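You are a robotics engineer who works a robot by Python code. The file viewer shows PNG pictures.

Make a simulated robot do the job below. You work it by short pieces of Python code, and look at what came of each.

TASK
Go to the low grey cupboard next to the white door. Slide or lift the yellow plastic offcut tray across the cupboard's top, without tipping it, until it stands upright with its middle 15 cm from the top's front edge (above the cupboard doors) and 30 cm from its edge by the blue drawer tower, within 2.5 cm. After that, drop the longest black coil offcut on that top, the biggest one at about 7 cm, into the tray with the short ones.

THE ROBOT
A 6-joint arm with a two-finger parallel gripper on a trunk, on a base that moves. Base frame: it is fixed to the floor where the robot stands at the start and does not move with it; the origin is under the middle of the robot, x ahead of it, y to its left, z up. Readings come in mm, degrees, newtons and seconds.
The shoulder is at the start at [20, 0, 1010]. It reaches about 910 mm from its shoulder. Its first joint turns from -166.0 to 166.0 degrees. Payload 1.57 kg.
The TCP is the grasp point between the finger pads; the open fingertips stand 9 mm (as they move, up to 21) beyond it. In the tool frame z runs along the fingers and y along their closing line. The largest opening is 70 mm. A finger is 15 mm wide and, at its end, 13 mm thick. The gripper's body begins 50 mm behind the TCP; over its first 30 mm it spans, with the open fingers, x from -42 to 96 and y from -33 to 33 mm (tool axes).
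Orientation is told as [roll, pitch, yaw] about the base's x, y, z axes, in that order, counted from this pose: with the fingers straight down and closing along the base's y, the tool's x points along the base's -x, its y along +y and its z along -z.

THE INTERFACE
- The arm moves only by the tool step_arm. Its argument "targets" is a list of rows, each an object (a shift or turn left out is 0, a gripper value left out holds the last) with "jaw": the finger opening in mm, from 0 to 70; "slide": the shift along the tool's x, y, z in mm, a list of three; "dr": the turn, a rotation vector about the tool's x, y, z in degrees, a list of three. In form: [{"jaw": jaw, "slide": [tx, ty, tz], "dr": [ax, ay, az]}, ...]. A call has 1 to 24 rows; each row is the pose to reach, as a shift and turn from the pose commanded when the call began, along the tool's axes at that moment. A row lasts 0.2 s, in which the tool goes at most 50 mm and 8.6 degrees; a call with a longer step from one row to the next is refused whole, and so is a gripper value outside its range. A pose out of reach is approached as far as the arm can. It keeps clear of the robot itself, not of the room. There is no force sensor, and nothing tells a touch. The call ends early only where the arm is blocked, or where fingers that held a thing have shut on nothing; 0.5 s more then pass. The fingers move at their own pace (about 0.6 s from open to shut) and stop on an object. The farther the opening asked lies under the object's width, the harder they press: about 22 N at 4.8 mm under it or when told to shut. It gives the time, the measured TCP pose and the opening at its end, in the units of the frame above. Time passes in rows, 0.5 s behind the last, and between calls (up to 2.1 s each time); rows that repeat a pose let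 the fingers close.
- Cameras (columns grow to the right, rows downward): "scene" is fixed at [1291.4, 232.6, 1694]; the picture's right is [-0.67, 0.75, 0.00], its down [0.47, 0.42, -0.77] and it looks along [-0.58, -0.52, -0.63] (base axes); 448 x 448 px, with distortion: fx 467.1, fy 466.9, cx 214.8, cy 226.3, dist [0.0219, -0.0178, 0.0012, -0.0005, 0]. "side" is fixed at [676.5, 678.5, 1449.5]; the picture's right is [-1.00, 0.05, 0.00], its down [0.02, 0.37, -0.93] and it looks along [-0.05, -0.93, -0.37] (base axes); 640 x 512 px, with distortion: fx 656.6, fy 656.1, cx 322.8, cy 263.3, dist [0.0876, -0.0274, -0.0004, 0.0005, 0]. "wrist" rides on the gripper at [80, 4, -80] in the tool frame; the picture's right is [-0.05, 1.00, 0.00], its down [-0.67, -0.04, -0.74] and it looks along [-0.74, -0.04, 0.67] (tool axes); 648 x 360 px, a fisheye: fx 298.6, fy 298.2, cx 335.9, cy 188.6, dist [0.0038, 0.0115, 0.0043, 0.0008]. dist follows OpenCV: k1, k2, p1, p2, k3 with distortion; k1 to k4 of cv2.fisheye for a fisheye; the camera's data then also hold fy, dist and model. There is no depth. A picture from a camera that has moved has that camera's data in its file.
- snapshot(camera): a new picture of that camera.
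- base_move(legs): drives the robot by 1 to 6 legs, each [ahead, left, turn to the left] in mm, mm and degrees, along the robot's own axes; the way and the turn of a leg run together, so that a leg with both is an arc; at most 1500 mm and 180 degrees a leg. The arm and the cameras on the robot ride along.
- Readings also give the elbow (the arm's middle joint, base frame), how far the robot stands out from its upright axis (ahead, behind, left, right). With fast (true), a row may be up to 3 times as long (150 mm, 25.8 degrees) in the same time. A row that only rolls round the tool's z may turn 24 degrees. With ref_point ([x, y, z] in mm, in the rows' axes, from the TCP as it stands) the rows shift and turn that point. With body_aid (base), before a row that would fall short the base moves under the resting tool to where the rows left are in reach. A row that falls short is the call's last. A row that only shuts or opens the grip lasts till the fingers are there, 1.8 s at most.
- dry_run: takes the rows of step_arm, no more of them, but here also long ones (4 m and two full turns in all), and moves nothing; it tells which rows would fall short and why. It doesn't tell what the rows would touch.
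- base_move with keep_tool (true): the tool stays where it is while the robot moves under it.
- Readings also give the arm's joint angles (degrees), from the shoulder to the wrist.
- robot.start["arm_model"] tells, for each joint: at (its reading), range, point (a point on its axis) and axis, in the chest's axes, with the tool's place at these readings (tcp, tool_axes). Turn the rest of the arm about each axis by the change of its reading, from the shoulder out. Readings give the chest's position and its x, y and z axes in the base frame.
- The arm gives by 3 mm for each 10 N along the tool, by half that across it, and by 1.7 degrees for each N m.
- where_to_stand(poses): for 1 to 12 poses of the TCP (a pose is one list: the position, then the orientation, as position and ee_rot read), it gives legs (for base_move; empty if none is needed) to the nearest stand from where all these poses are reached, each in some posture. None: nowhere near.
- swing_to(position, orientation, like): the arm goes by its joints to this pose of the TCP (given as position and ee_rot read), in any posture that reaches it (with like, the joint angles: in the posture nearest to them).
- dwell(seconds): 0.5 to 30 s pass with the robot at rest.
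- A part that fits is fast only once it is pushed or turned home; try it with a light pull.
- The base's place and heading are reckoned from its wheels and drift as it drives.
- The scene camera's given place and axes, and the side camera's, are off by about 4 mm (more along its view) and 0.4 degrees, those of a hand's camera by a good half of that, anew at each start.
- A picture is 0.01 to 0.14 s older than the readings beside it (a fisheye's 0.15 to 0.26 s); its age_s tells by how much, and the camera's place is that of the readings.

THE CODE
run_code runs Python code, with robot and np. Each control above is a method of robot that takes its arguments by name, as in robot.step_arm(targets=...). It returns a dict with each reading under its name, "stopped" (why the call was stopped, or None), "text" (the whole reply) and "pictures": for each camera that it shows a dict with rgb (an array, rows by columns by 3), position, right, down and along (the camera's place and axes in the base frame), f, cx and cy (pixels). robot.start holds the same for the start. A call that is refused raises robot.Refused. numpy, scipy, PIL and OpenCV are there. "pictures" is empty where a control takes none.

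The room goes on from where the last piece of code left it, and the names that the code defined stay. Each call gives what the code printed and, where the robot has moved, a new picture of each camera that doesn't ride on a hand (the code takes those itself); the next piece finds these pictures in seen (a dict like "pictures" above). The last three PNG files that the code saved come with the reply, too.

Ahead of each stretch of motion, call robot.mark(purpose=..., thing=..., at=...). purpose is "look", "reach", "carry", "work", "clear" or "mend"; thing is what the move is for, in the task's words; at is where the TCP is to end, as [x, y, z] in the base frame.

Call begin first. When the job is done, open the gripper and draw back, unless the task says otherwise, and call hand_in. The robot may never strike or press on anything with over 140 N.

Request:
begin()

```text
The code runs in /workdir/runs/start0.
time: 0.0
position: [214.7, -361.4, 1236.6]
ee_rot: [0.0, 0.0, 0.1]
width: 69.6
joint angles: [61.7, 2.7, 0.0, 84.0, 0.0, 93.3, -61.7]
elbow: [43.7, -48.4, 1369.6]
robot x, y, heading: [1.8, -2.2, 0.2]
stands out: [326.0, 325.0, 291.0, 415.0]
chest position: [0.6, 0.6, 1008.5]
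chest axes: [[1.0, 0.0, -0.0005], [0.0, 1.0, 0.0004], [0.0005, -0.0004, 1.0]]
at 0 s; pictures: scene, side
```

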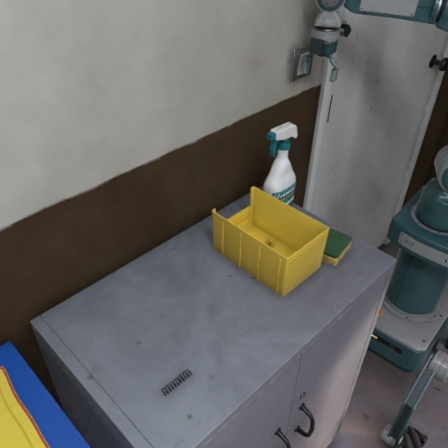

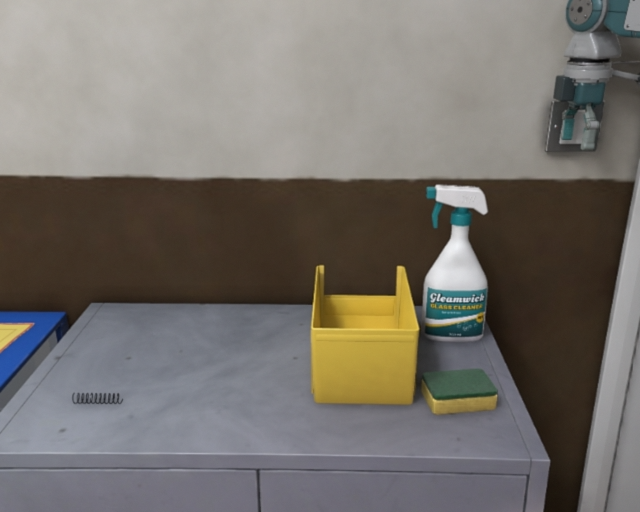

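```python
import cv2, json
from PIL import Image
S=robot.start
for k,v in S.items():
    if k!='pictures': print(k, v)
for k,p in S['pictures'].items():
    print(k,{a:b for a,b in p.items() if a!='rgb'})
w=robot.snapshot(camera='wrist')
print(w['text'])
P0=dict(S['pictures']); P0['wrist']=w['pictures']['wrist']
print({a:b for a,b in P0['wrist'].items() if a!='rgb'})
def save(p,name,sc=2,box=None):
    im=Image.fromarray(np.asarray(p['rgb']).astype(np.uint8))
    if box: im=im.crop(box)
    im=im.resize((im.width*sc,im.height*sc),Image.BICUBIC); im.save(name)
save(P0['scene'],'scene.png',3);save(P0['side'],'side.png',2);save(P0['wrist'],'wrist.png',2)
```

```text
stopped None
text time: 0.0
position: [214.7, -361.4, 1236.6]
ee_rot: [0.0, 0.0, 0.1]
width: 69.6
joint angles: [61.7, 2.7, 0.0, 84.0, 0.0, 93.3, -61.7]
elbow: [43.7, -48.4, 1369.6]
robot x, y, heading: [1.8, -2.2, 0.2]
stands out: [326.0, 325.0, 291.0, 415.0]
chest position: [0.6, 0.6, 1008.5]
chest axes: [[1.0, 0.0, -0.0005], [0.0, 1.0, 0.0004], [0.0005, -0.0004, 1.0]]
time 0.0
position [214.7, -361.4, 1236.6]
ee_rot [0.0, 0.0, 0.1]
width 69.6
joint angles [61.7, 2.7, 0.0, 84.0, 0.0, 93.3, -61.7]
elbow [43.7, -48.4, 1369.6]
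robot x, y, heading [1.8, -2.2, 0.2]
stands out [326.0, 325.0, 291.0, 415.0]
chest position [0.6, 0.6, 1008.5]
chest axes [[1.0, 0.0, -0.0005], [0.0, 1.0, 0.0004], [0.0005, -0.0004, 1.0]]
arm_model {'at': [61.73, 2.71, 0.0, 84.01, 0.0, 93.27, -61.73], 'range': [[-164.0, 164.0], [-84.0, 118.0], [0.0, 0.0], [2.0, 147.0], [-164.0, 164.0], [-115.0, 115.0], [-172.0, 172.0]], 'point': [[19.6, 0.3, -166.4], [19.5, 0.4, 1.1], [21.9, -4.1, 109.7], [45.4, -48.0, 361.1], [98.5, -146.8, 405.7], [213.6, -360.7, 419.8], [213.6, -360.7, 349.8]], 'axis': [[0.0005, -0.0004, -1.0], [0.8807, 0.4736, 0.0002], [0.0, 0.0, 0.0], [0.8807, 0.4736, 0.0002], [0.4728, -0.8793, 0.0578], [0.8807, 0.4736, 0.0003], [0.0006, -0.0005, -1.0]], 'slides': [False, False, False, False, False, False, False], 'tcp': [213.7, -360.8, 228.7], 'tool_axes': [[-1.0, -0.0001, -0.0006], [-0.0001, 1.0, -0.0005], [0.0006, -0.0005, -1.0]]}
scene {'position': array([1291.4,  232.6, 1694. ]), 'right': array([-0.6666,  0.7455,  0.    ]), 'down': array([ 0.4732,  0.4231, -0.7727]), 'along': array([-0.576 , -0.515 , -0.6348]), 'f': 467.1, 'cx': 214.8, 'cy': 226.3, 'fy': 466.9, 'dist': array([ 0.0219, -0.0178,  0.0012, -0.0005,  0.    ]), 'model': 'radial', 'age_s': 0.127}
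wrist {'position': array([ 134.4, -357.6, 1316.6]), 'right': array([5.260e-02, 9.986e-01, 8.000e-04]), 'down': array([ 0.6667, -0.0357,  0.7446]), 'along': array([ 0.7435, -0.0386, -0.6676]), 'f': 298.6, 'cx': 335.9, 'cy': 188.6, 'fy': 298.2, 'dist': array([0.0038, 0.0115, 0.0043, 0.0008]), 'model': 'fisheye', 'age_s': 0.165}
side {'position': array([ 676.5,  678.5, 1449.5]), 'right': array([-0.9987,  0.0509,  0.    ]), 'down': array([ 0.0191,  0.3743, -0.9271]), 'along': array([-0.0472, -0.9259, -0.3748]), 'f': 656.6, 'cx': 322.8, 'cy': 263.3, 'fy': 656.1, 'dist': array([ 0.0876, -0.0274, -0.0004,  0.0005,  0.    ]), 'model': 'radial', 'age_s': 0.117}
taken
{'position': array([ 134.4, -357.6, 1316.6]), 'right': array([5.260e-02, 9.986e-01, 8.000e-04]), 'down': array([ 0.6667, -0.0357,  0.7446]), 'along': array([ 0.7435, -0.0386, -0.6676]), 'f': 298.6, 'cx': 335.9, 'cy': 188.6, 'fy': 298.2, 'dist': array([0.0038, 0.0115, 0.0043, 0.0008]), 'model': 'fisheye', 'age_s': 0.165}
at 0 s; pictures: scene.png, side.png, wrist.png
```

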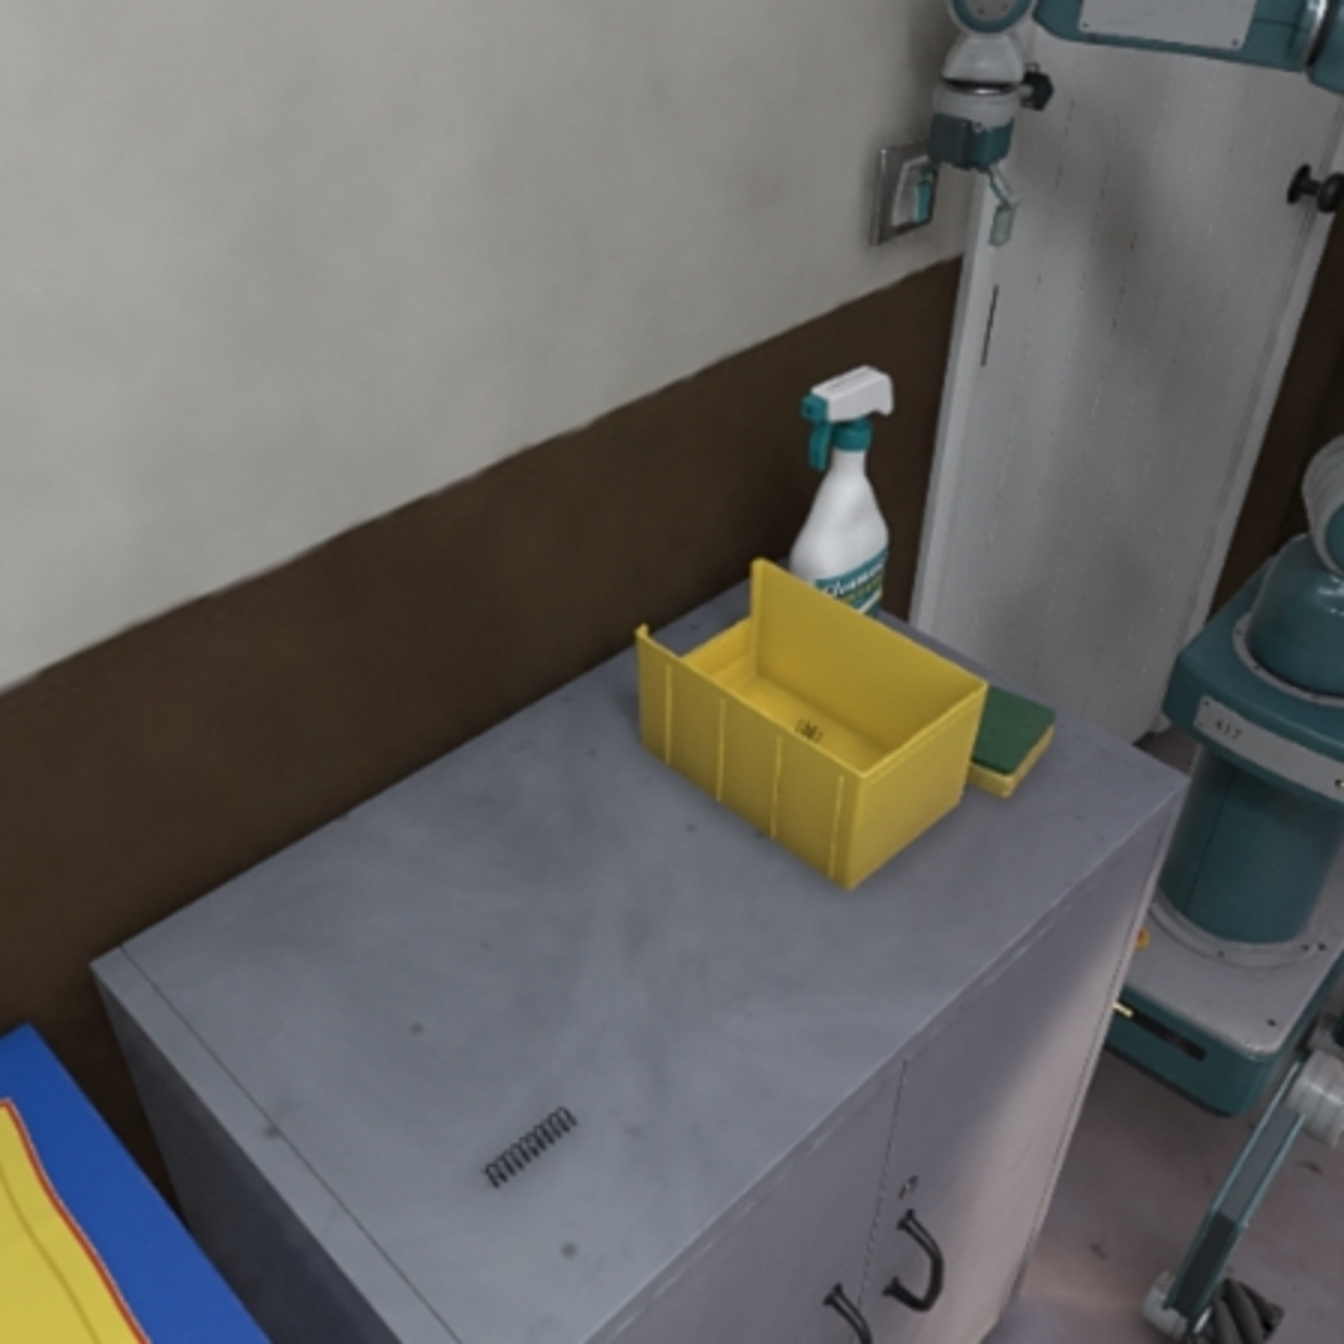

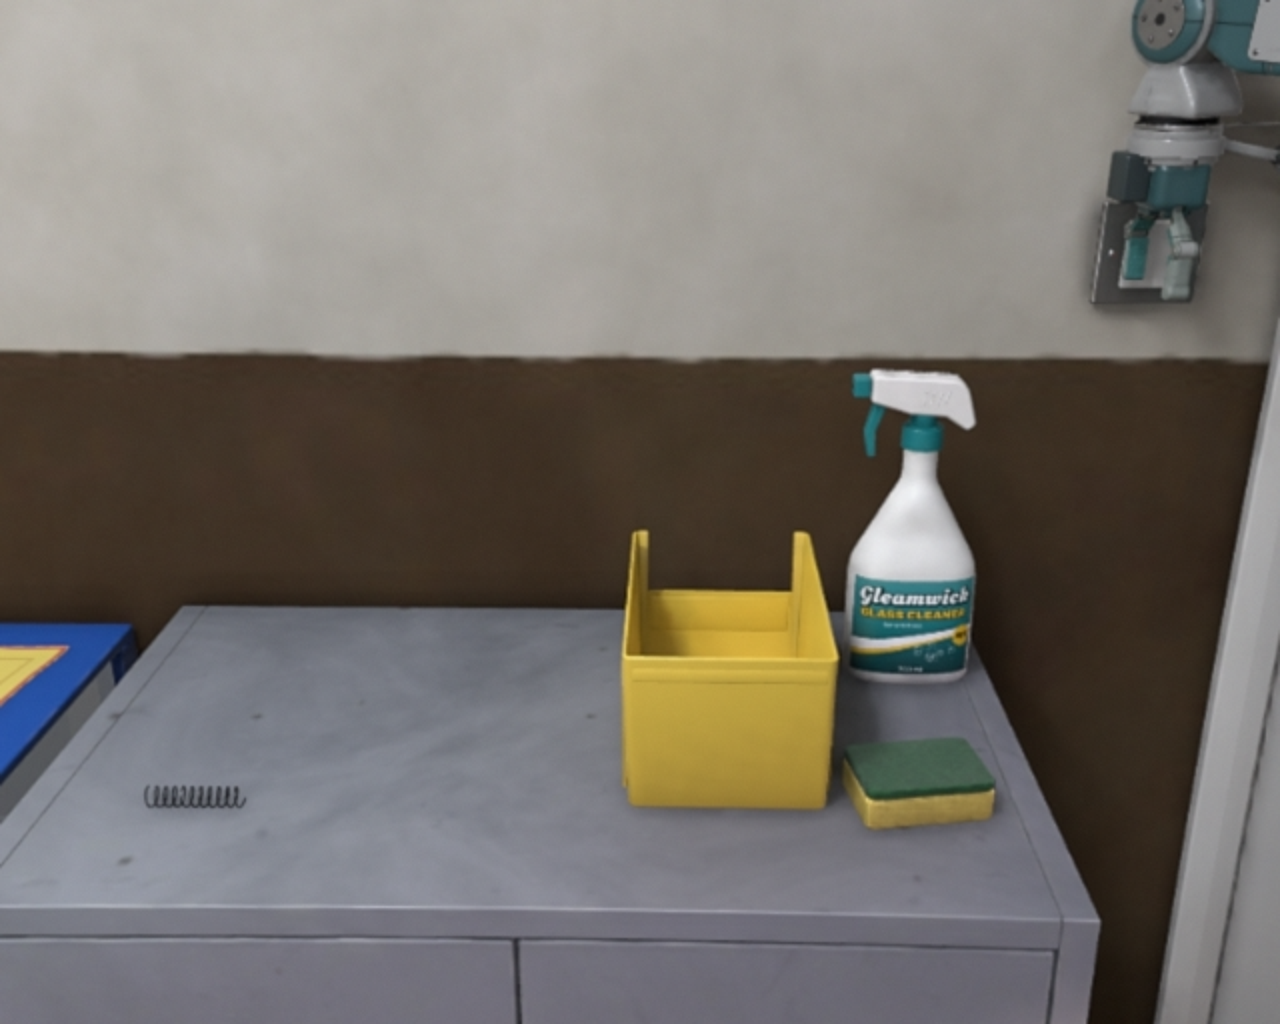

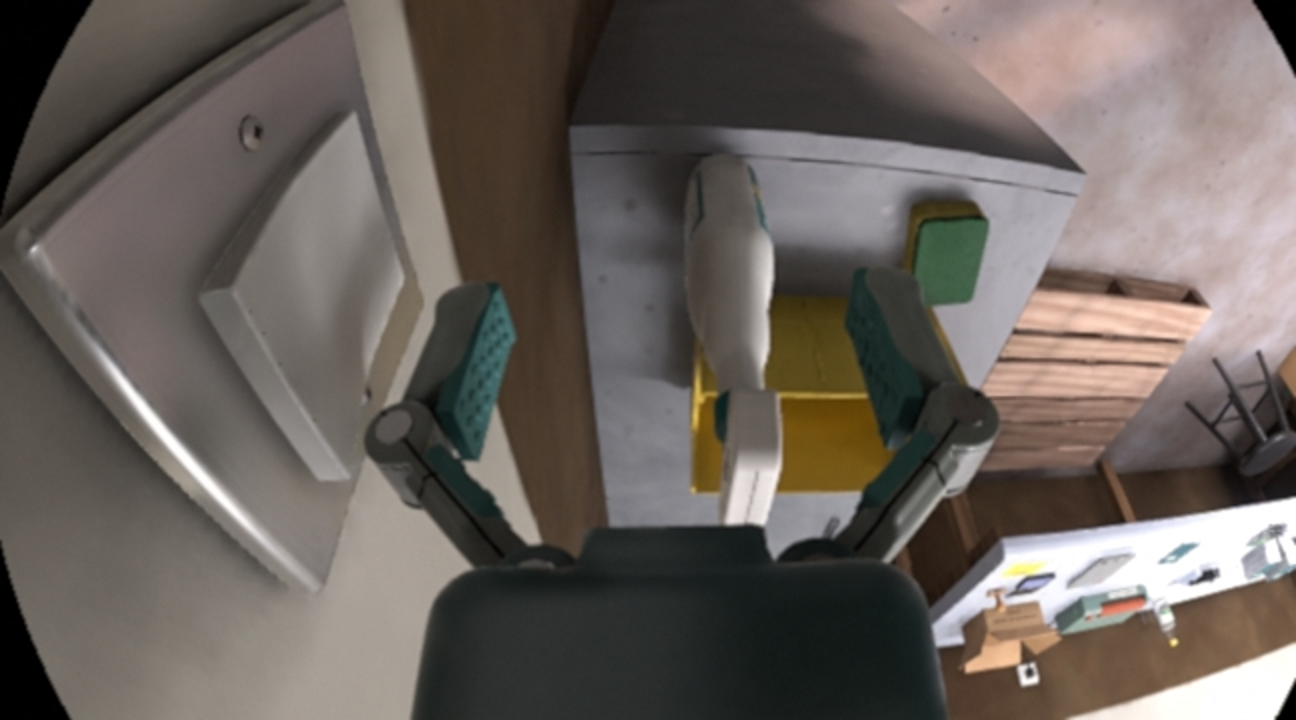

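```python
def K(p): return np.array([[p['f'],0,p['cx']],[0,p.get('fy',p['f']),p['cy']],[0,0,1.]])
def Rm(p): 
    R=np.array([p['right'],p['down'],p['along']],float)
    U,_,V=np.linalg.svd(R); return U@V
def ray(p,uv):
    a=np.array(uv,float).reshape(1,1,2)
    if p['model']=='fisheye': n=cv2.fisheye.undistortPoints(a,K(p),np.array(p['dist'],float))
    else: n=cv2.undistortPoints(a,K(p),np.array(p['dist'],float))
    d=Rm(p).T@np.array([n[0,0,0],n[0,0,1],1.]); return np.array(p['position'],float),d/np.linalg.norm(d)
def proj(p,X):
    X=np.atleast_2d(np.array(X,float)); c=(X-p['position'])@Rm(p).T
    if p['model']=='fisheye':
        r=np.hypot(c[:,0],c[:,1]); th=np.arctan2(r,c[:,2]); k=p['dist']
        td=th*(1+k[0]*th**2+k[1]*th**4+k[2]*th**6+k[3]*th**8)
        return np.c_[p['f']*td*c[:,0]/r+p['cx'],p['fy']*td*c[:,1]/r+p['cy']]
    u,_=cv2.projectPoints(c.reshape(-1,1,3),np.zeros(3),np.zeros(3),K(p),np.array(p['dist'],float)); return u.reshape(-1,2)
def tri(*obs):
    A=np.zeros((3,3));b=np.zeros(3)
    rs=[ray(p,uv) for p,uv in obs]
    for o,d in rs:
        M=np.eye(3)-np.outer(d,d);A+=M;b+=M@o
    X=np.linalg.solve(A,b)
    return X.round(1),[round(float(np.linalg.norm(np.cross(X-o,d))),1) for o,d in rs]
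def onz(p,uv,z):
    o,d=ray(p,uv); return (o+d*(z-o[2])/d[2]).round(1)
sc,sd,wr=P0['scene'],P0['side'],P0['wrist']
def u(x,y,s): return ((x+.5)/s-.5,(y+.5)/s-.5)
print('back far corner',tri((sc,u(91,964,3)),(sd,u(184,605,2))))
print('front near corner',tri((sc,u(1188,777,3)),(sd,u(1099,919,2)),(wr,u(1085,175,2))))
print('front near corner',tri((sc,u(1188,777,3)),(sd,u(1099,919,2))))
print('coil',tri((sc,u(530,1147,3)),(sd,u(194,797,2))))
print('spot',tri((sc,u(569,1249,3)),(sd,u(125,861,2))))
print('spot',tri((sc,u(417,1028,3)),(sd,u(257,716,2))))
print('tray top front +x',tri((sc,u(863,775,3)),(sd,u(624,657,2))))
print('tray top front -x',tri((sc,u(986,683,3)),(sd,u(837,660,2))))
print('tray bot front +x',tri((sc,u(850,890,3)),(sd,u(630,805,2))))
print('tray top back +x',tri((sc,u(640,628,3)),(sd,u(635,532,2))))
print('tray top back -x',tri((sc,u(760,559,3)),(sd,u(806,533,2))))
print('bottle top',tri((sc,u(865,368,3)),(sd,u(955,374,2))))
save(sc,'a.png',8,(195,170,365,310));save(sd,'b.png',6,(295,250,510,430));save(sc,'c.png',4,(280,100,448,448))
```

```text
back far corner (array([1067.3, -503.3,  895. ]), [4.7, 4.7])
front near corner (array([3.537e+02, 4.000e-01, 8.945e+02]), [4.8, 4.4, 2.1])
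front near corner (array([3.554e+02, 3.000e-01, 8.953e+02]), [4.5, 4.5])
coil (array([ 965.2, -156.9,  903.4]), [3.9, 3.9])
spot (array([994.8, -94.2, 895.9]), [3.7, 3.7])
spot (array([ 949.5, -284.1,  895.9]), [3.9, 3.9])
tray top front +x (array([ 652.5, -133.3, 1020.5]), [3.6, 3.6])
tray top front -x (array([ 505.3, -122.9, 1019.7]), [3.7, 3.7])
tray bot front +x (array([ 649.1, -133.4,  899.3]), [3.9, 3.9])
tray top back +x (array([ 634.2, -360.4, 1022.7]), [2.1, 2.1])
tray top back -x (array([ 488.9, -353.2, 1020. ]), [3.9, 3.9])
bottle top (array([ 377.7, -339.3, 1161.1]), [4.6, 4.6])
at 0 s; pictures: a.png, b.png, c.png
```

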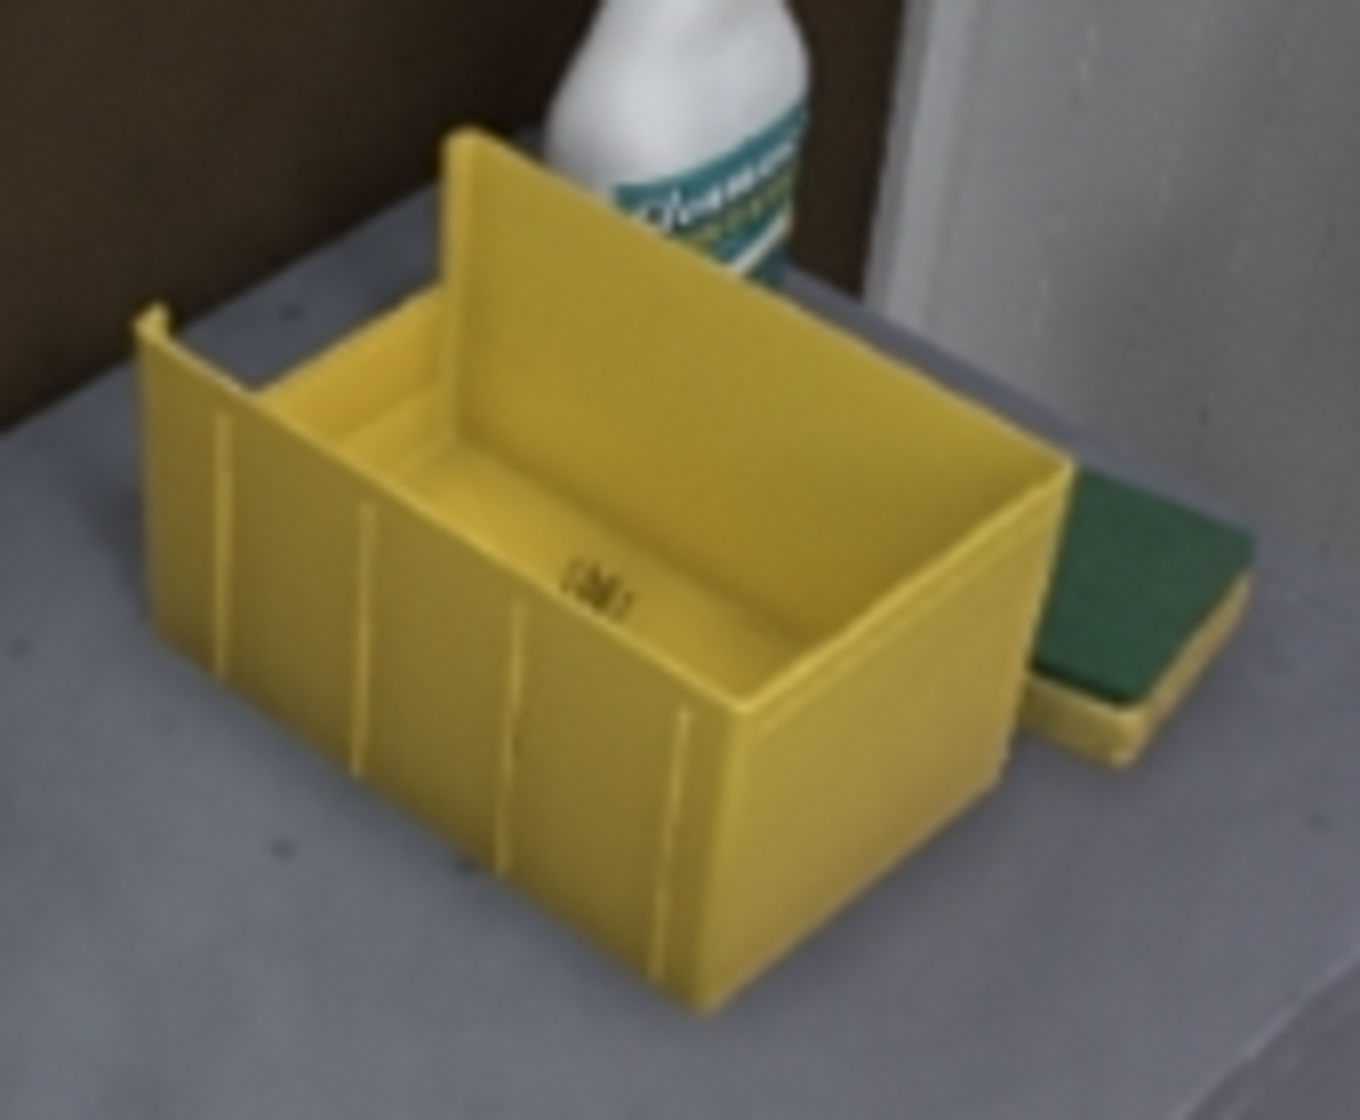

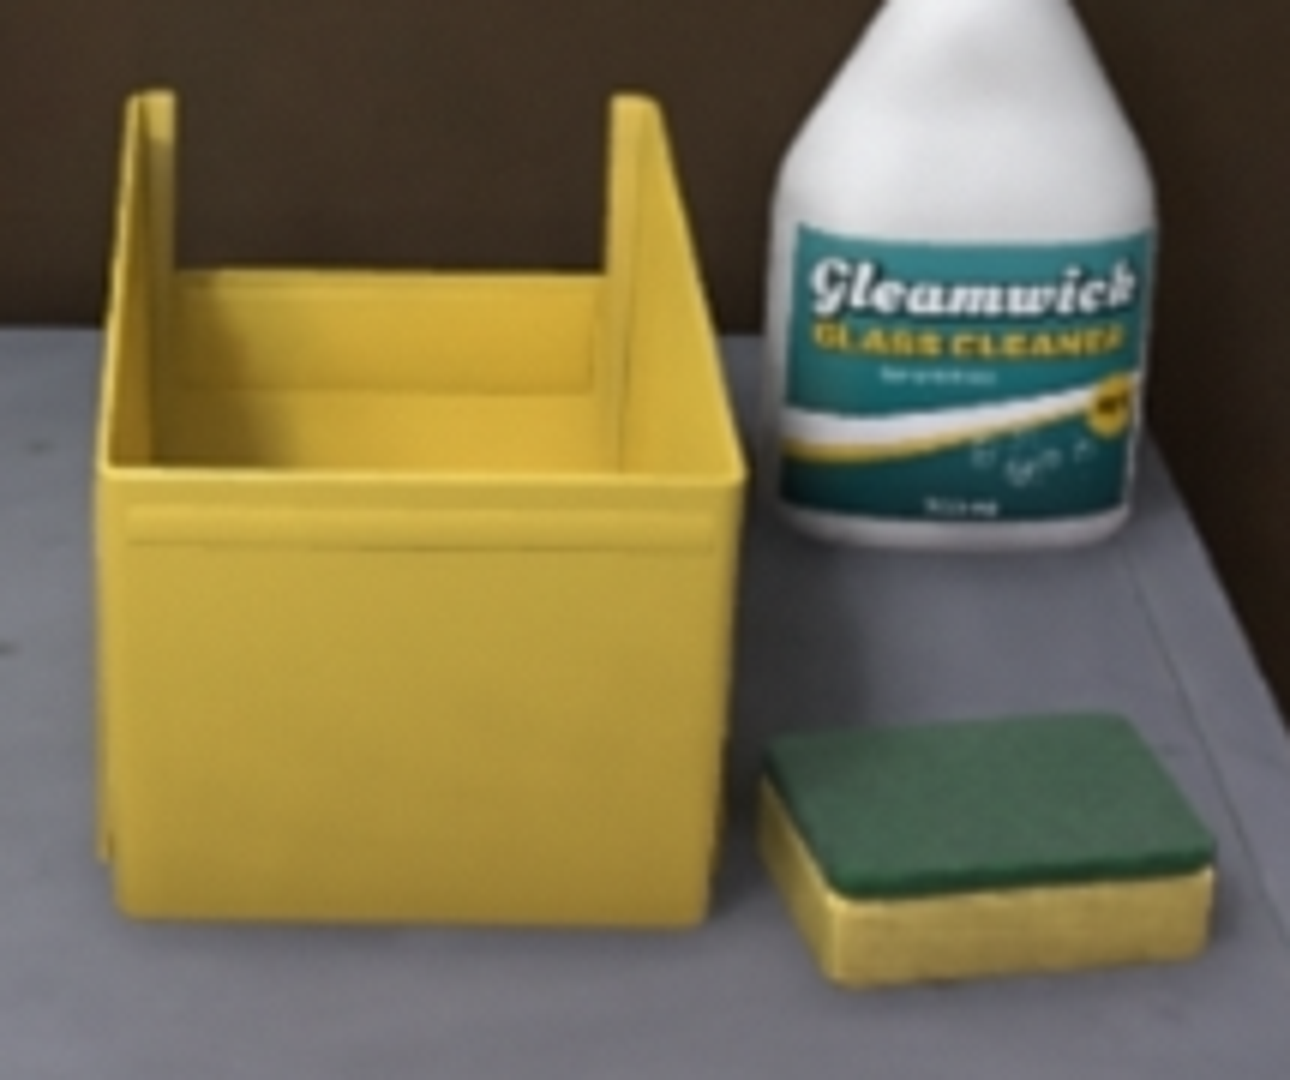

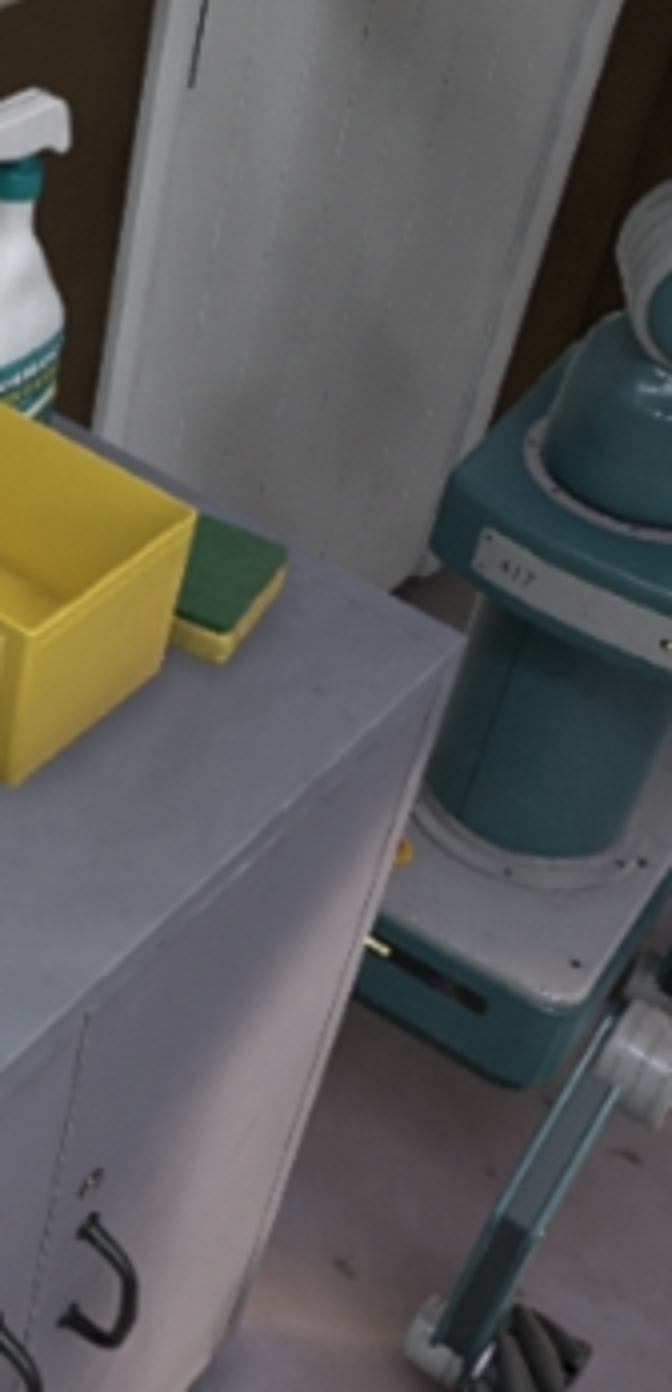

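```python
def rect(p,z,x0=280,x1=1180,y0=-560,y1=60,s=1.4,grid=100):
    xs=np.arange(x0,x1,1/s);ys=np.arange(y1,y0,-1/s)
    X,Y=np.meshgrid(xs,ys)
    uv=proj(p,np.c_[X.ravel(),Y.ravel(),np.full(X.size,z)]).astype(np.float32)
    im=cv2.remap(np.asarray(p['rgb']).astype(np.uint8),uv[:,0].reshape(X.shape),uv[:,1].reshape(X.shape),cv2.INTER_CUBIC)
    for x in range(int(np.ceil(x0/grid)*grid),x1,grid):
        cv2.putText(im,str(x),(int((x-x0)*s),12),0,.45,(255,0,0),1)
        for y in range(int(np.ceil(y0/grid)*grid),y1,grid):
            cv2.drawMarker(im,(int((x-x0)*s),int((y1-y)*s)),(255,0,0),cv2.MARKER_CROSS,7)
            cv2.putText(im,str(y),(0,int((y1-y)*s)),0,.45,(255,0,0),1)
    return im
for n,p in zip('abc',(sc,sd,wr)): Image.fromarray(rect(p,896)).save(n+'.png')
```

```text
at 0 s; pictures: a.png, b.png, c.png
```

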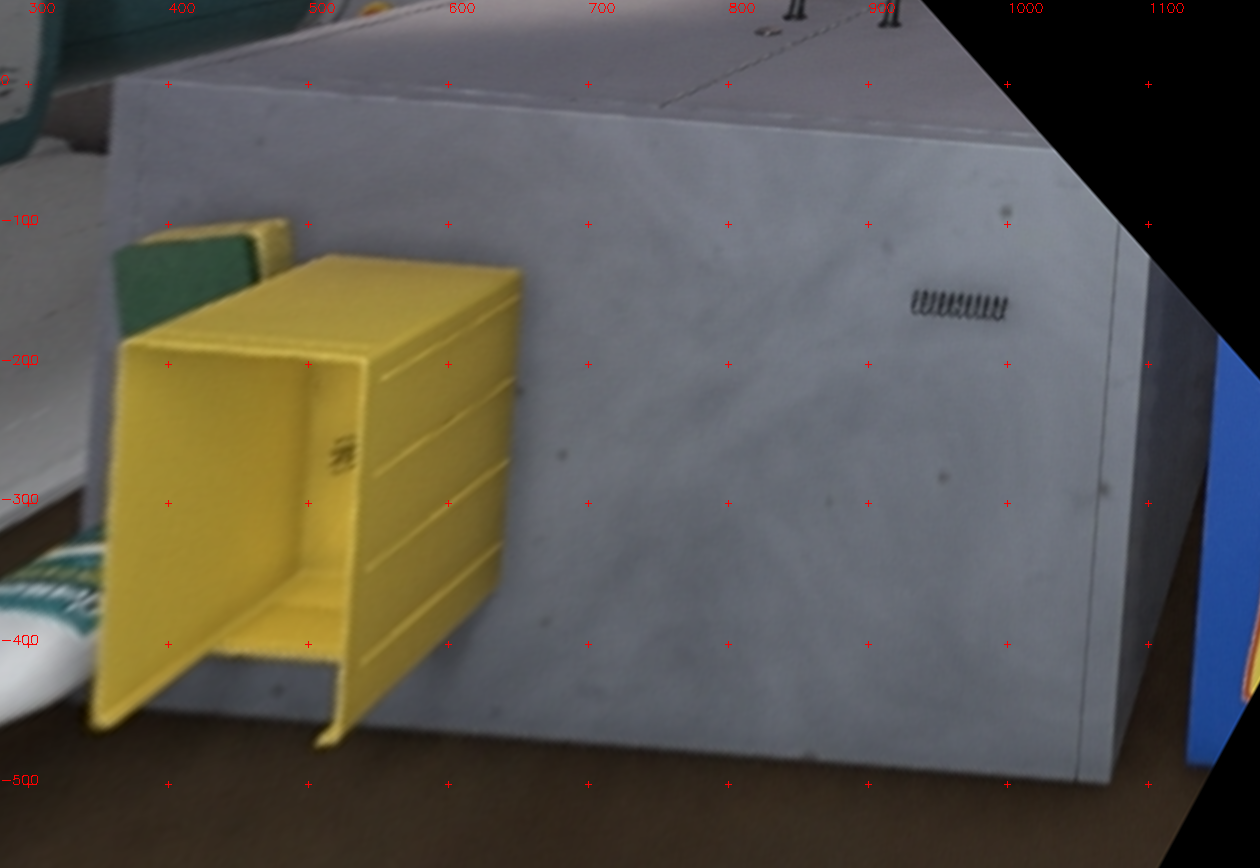

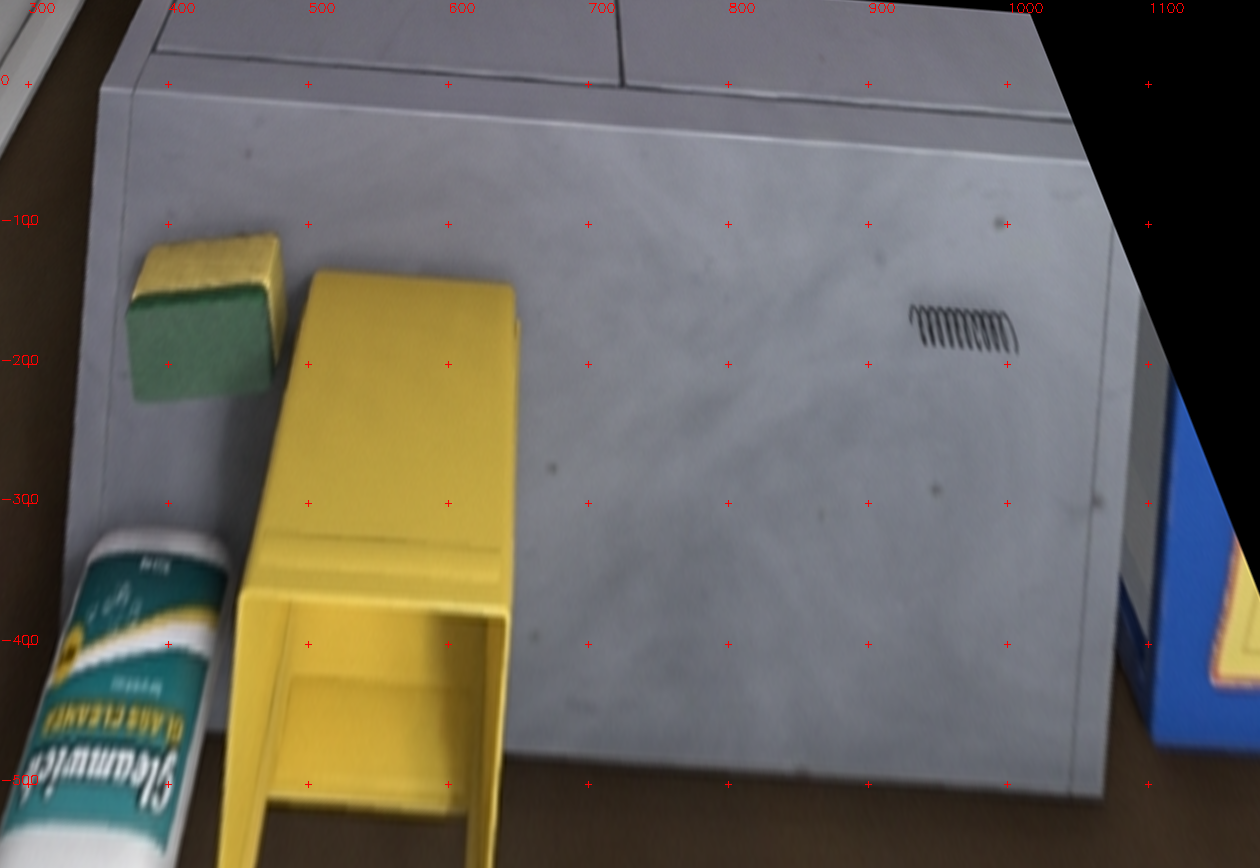

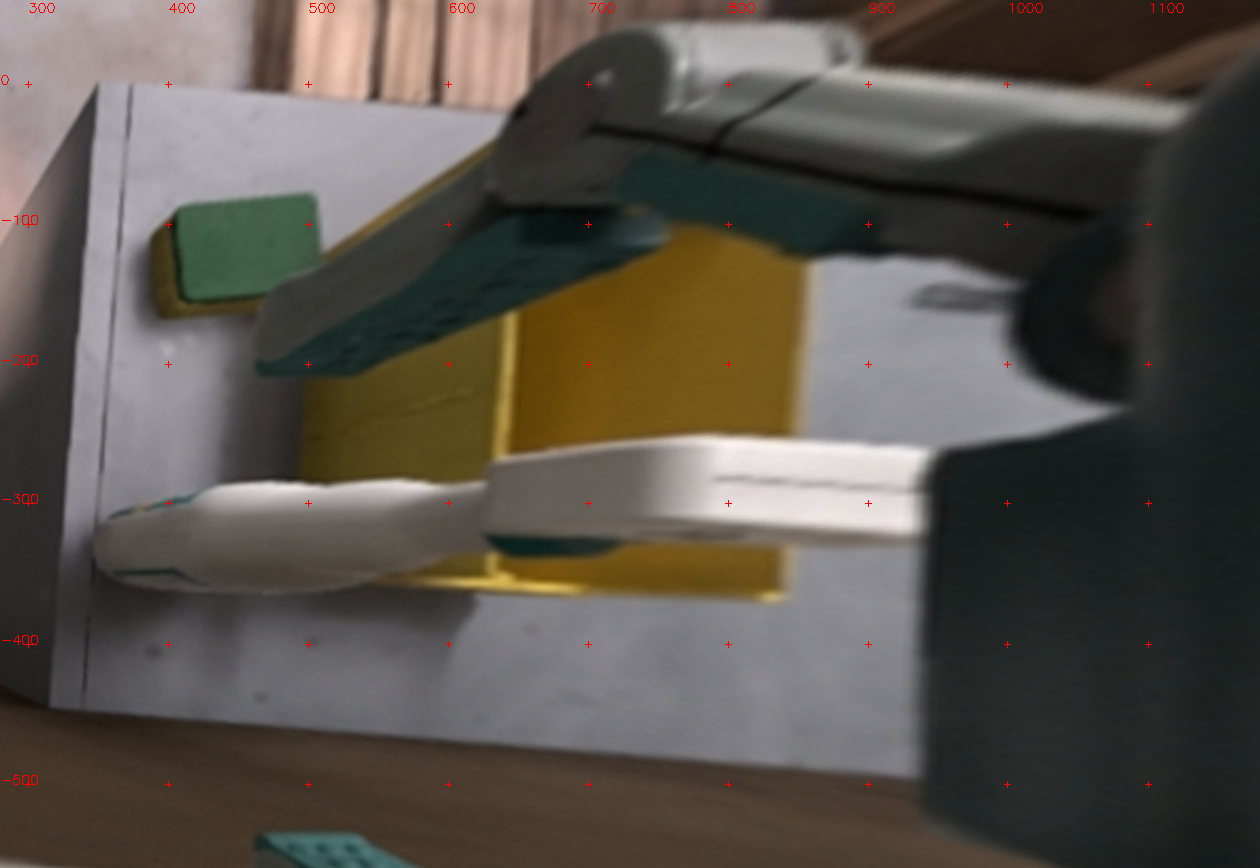

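```python
Image.fromarray(rect(wr,0,-600,3000,-600,2200,0.35,200)).save('a.png')
Image.fromarray(rect(sc,0,-800,1400,-600,800,0.5,200)).save('b.png')
save(wr,'c.png',4,(420,0,648,360))
print(robot.where_to_stand(poses=[[643,-247,1000,0,0,-94],[867,-187,1000,0,0,-94],[965,-157,905,0,0,176],[794,-183,1020,0,0,176]]))
print(robot.where_to_stand(poses=[[643,-247,1000,0,0,86],[867,-187,1000,0,0,86]]))
print(robot.where_to_stand(poses=[[643,-247,1000,0,0,86]]))
```

```text
{'stopped': None, 'text': 'legs: [[600.0, 300.0, 0.0]]', 'legs': [[600.0, 300.0, 0.0]], 'pictures': {}}
{'stopped': None, 'text': 'legs: [[525.0, 300.0, 0.0]]', 'legs': [[525.0, 300.0, 0.0]], 'pictures': {}}
{'stopped': None, 'text': 'legs: [[525.0, 300.0, 0.0]]', 'legs': [[525.0, 300.0, 0.0]], 'pictures': {}}
at 0 s; pictures: scene, side, a.png, b.png, c.png
```

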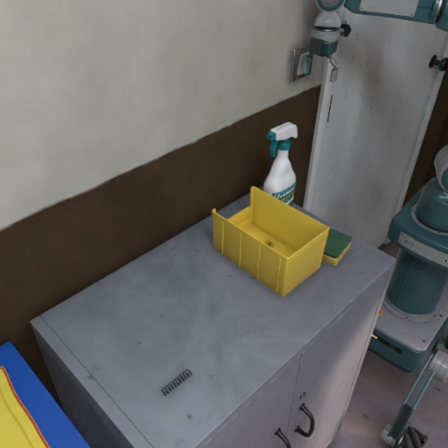

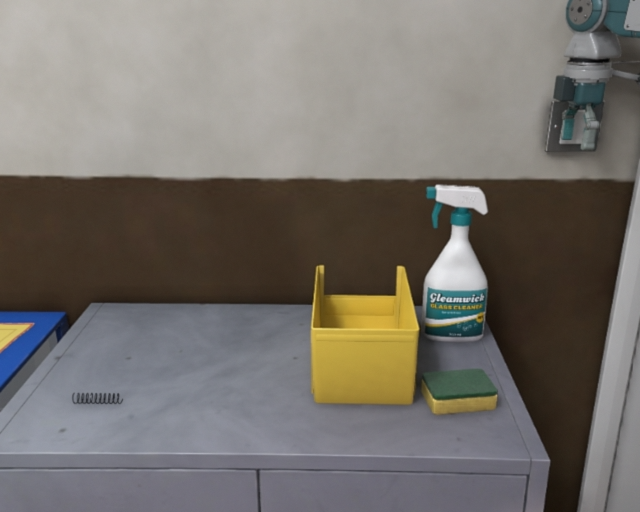

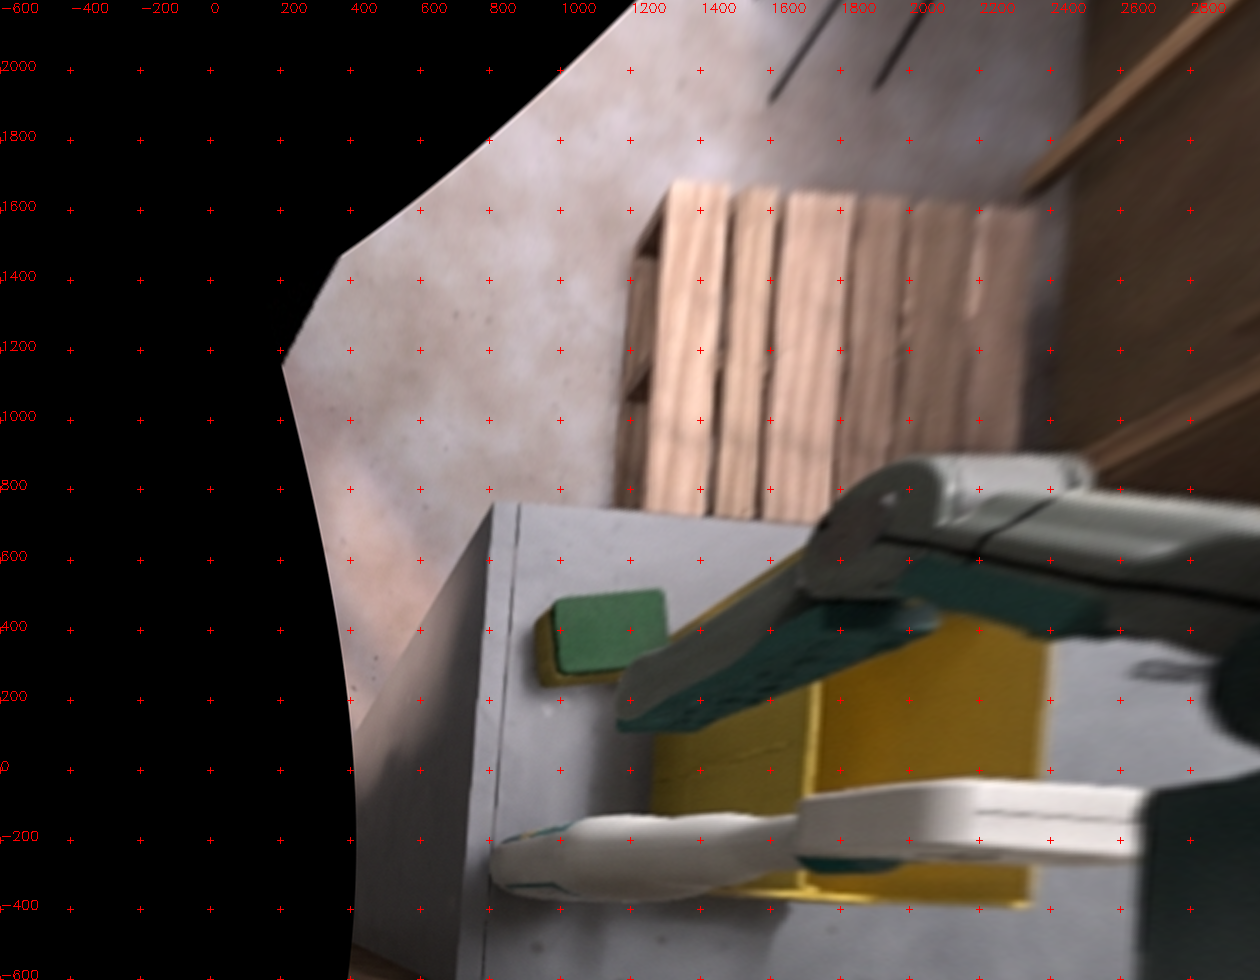

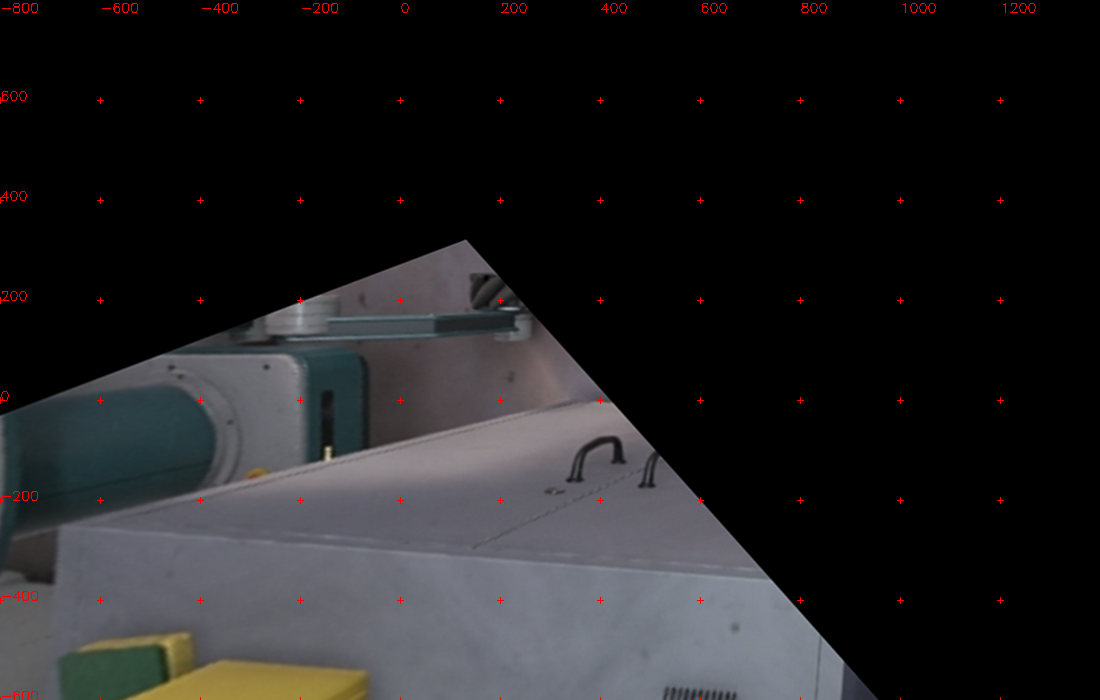

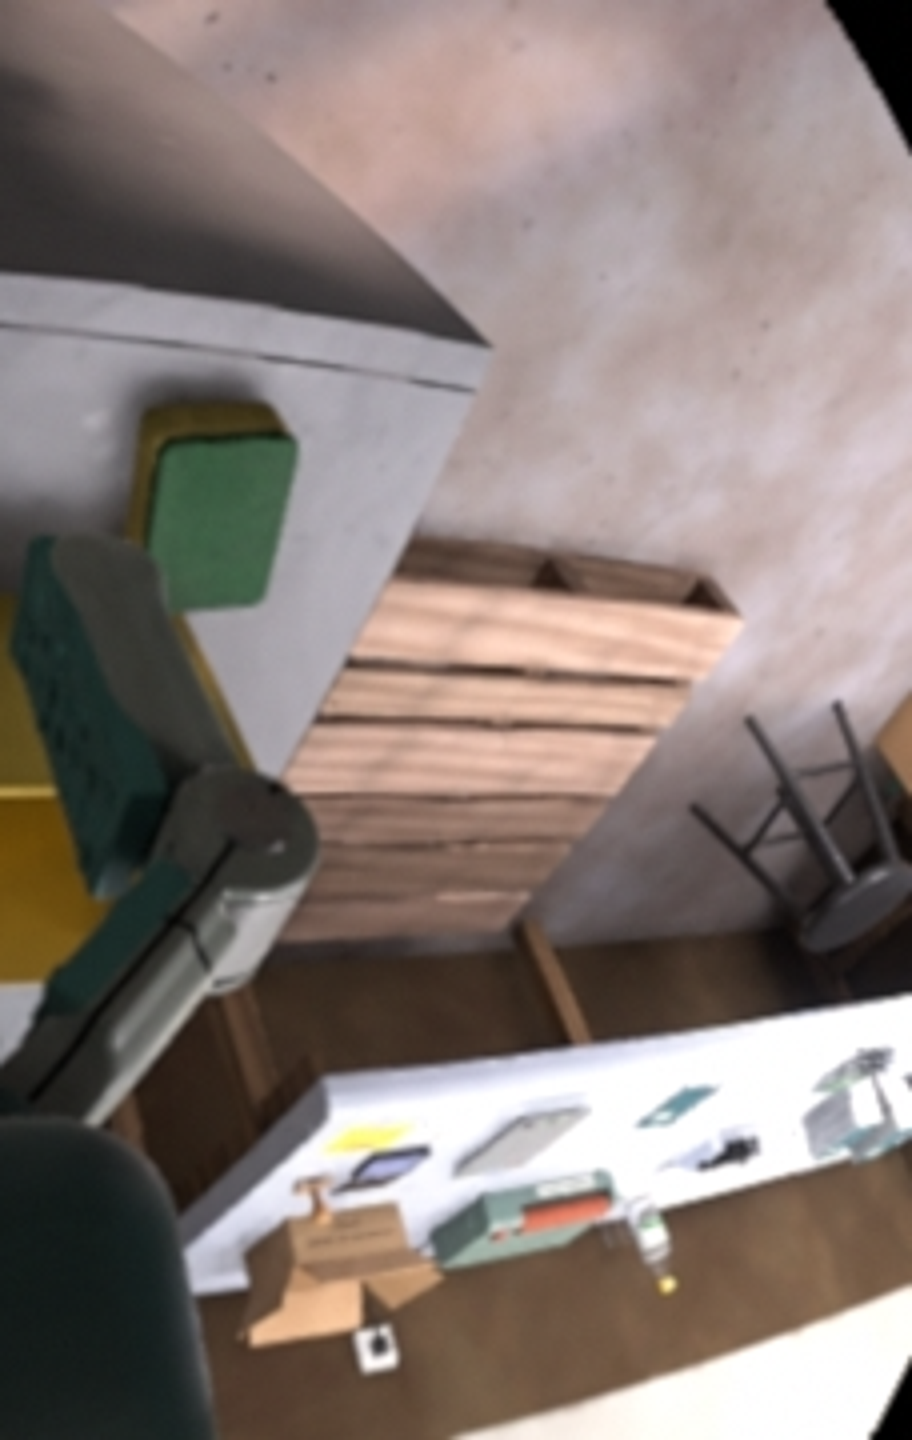

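```python
robot.mark(purpose='reach',thing='low grey cupboard with the yellow offcut tray',at=[810,-5,1236])
r=robot.base_move(legs=[[-5,360,0],[600,0,0]])
print(r['text'])
w=robot.snapshot(camera='wrist'); W1=w['pictures']['wrist']; save(W1,'wrist.png',2)
```

```text
time: 5.2
position: [807.2, -7.9, 1235.8]
ee_rot: [0.0, 0.1, 0.1]
width: 69.6
joint angles: [61.7, 2.7, 0.0, 84.0, 0.0, 93.3, -61.7]
elbow: [638.2, 304.7, 1370.4]
robot x, y, heading: [592.3, 352.7, -0.4]
stands out: [370.0, 371.0, 308.0, 415.0]
chest position: [592.7, 353.4, 1008.7]
chest axes: [[1.0, -0.0005, -0.0007], [0.0005, 1.0, 0.0004], [0.0007, -0.0004, 1.0]]
at 5 s; pictures: scene, side, wrist.png
```

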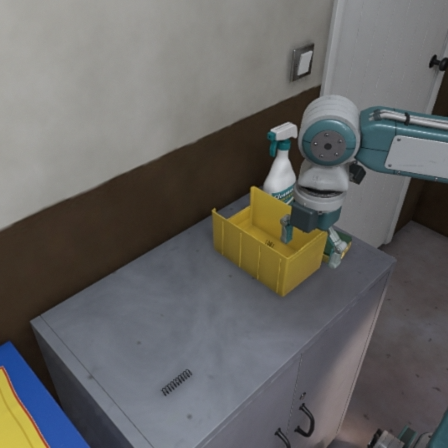

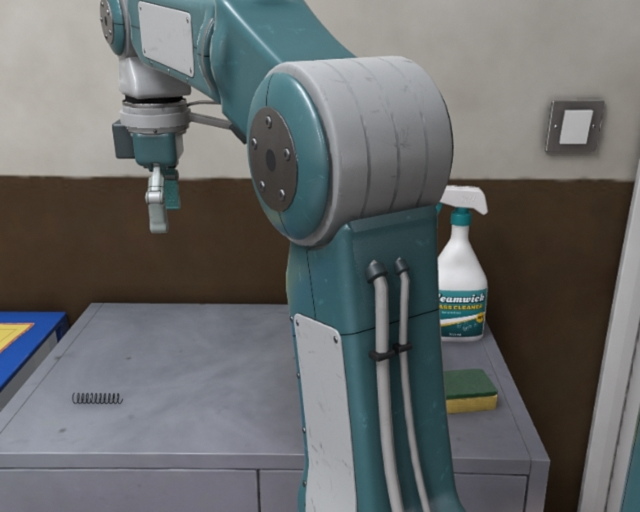

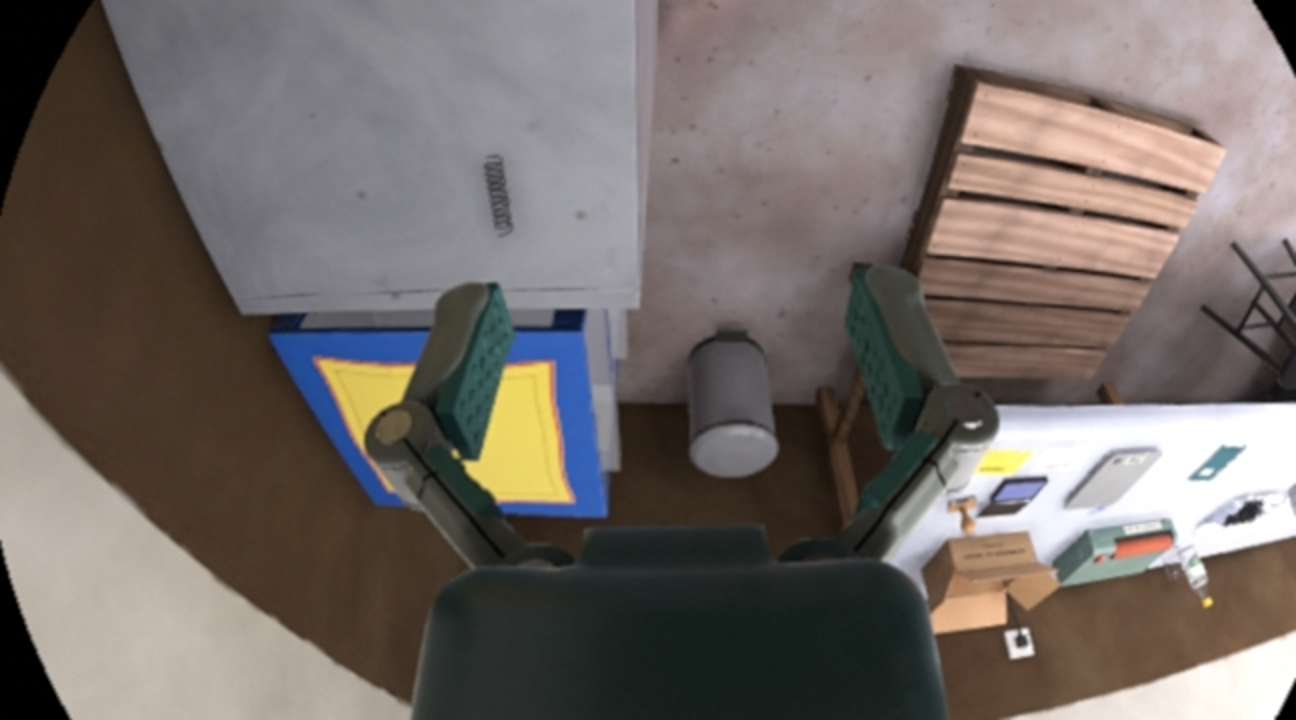

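```python
Image.fromarray(rect(W1,896)).save('a.png')
for n,q in dict(ff=(640,307),fb=(242,313),s1=(580,215),s2=(361,194),coil=(498,195)).items(): print(n,onz(W1,u(*q,2),896 if n!='coil' else 904))
save(seen['side'],'b.png',6,(90,60,230,250))
from scipy.spatial.transform import Rotation as Rot, Slerp
R0=np.diag([-1.,1,-1])
def Rof(rpy): return Rot.from_euler('xyz',rpy,degrees=True).as_matrix()@R0
cur={'p':np.array(r['position'],float),'R':Rof(r['ee_rot'])}
def rows(poses):
    out=[]
    for p,R,j in poses:
        d={'slide':[float(v) for v in cur['R'].T@(np.array(p)-cur['p'])],'dr':[float(v) for v in Rot.from_matrix(cur['R'].T@R).as_rotvec(degrees=True)]}
        if j is not None: d['jaw']=float(j)
        out.append(d)
    return out
plan=[([645,-240,1090],Rof([0,0,-94]),None),([643,-247,1000],Rof([0,0,-94]),None),([867,-187,1000],Rof([0,0,-94]),None),([867,-187,1080],Rof([0,0,-94]),None),([965,-157,1080],Rof([0,0,-179]),None),([965,-157,912],Rof([0,0,-179]),None),([965,-157,1080],Rof([0,0,-179]),None),([794,-183,1080],Rof([0,0,-94]),None),([794,-183,980],Rof([0,0,-94]),None)]
print(robot.dry_run(targets=rows(plan))['text'])
```

```text
ff [1094.8  -54.1  896. ]
fb [1062.  -502.6  896. ]
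s1 [989.6 -94.9 896. ]
s2 [ 944.1 -284.6  896. ]
coil [ 958.7 -157.3  904. ]
every row is in reach
at 5 s; pictures: scene, side, a.png, b.png
```

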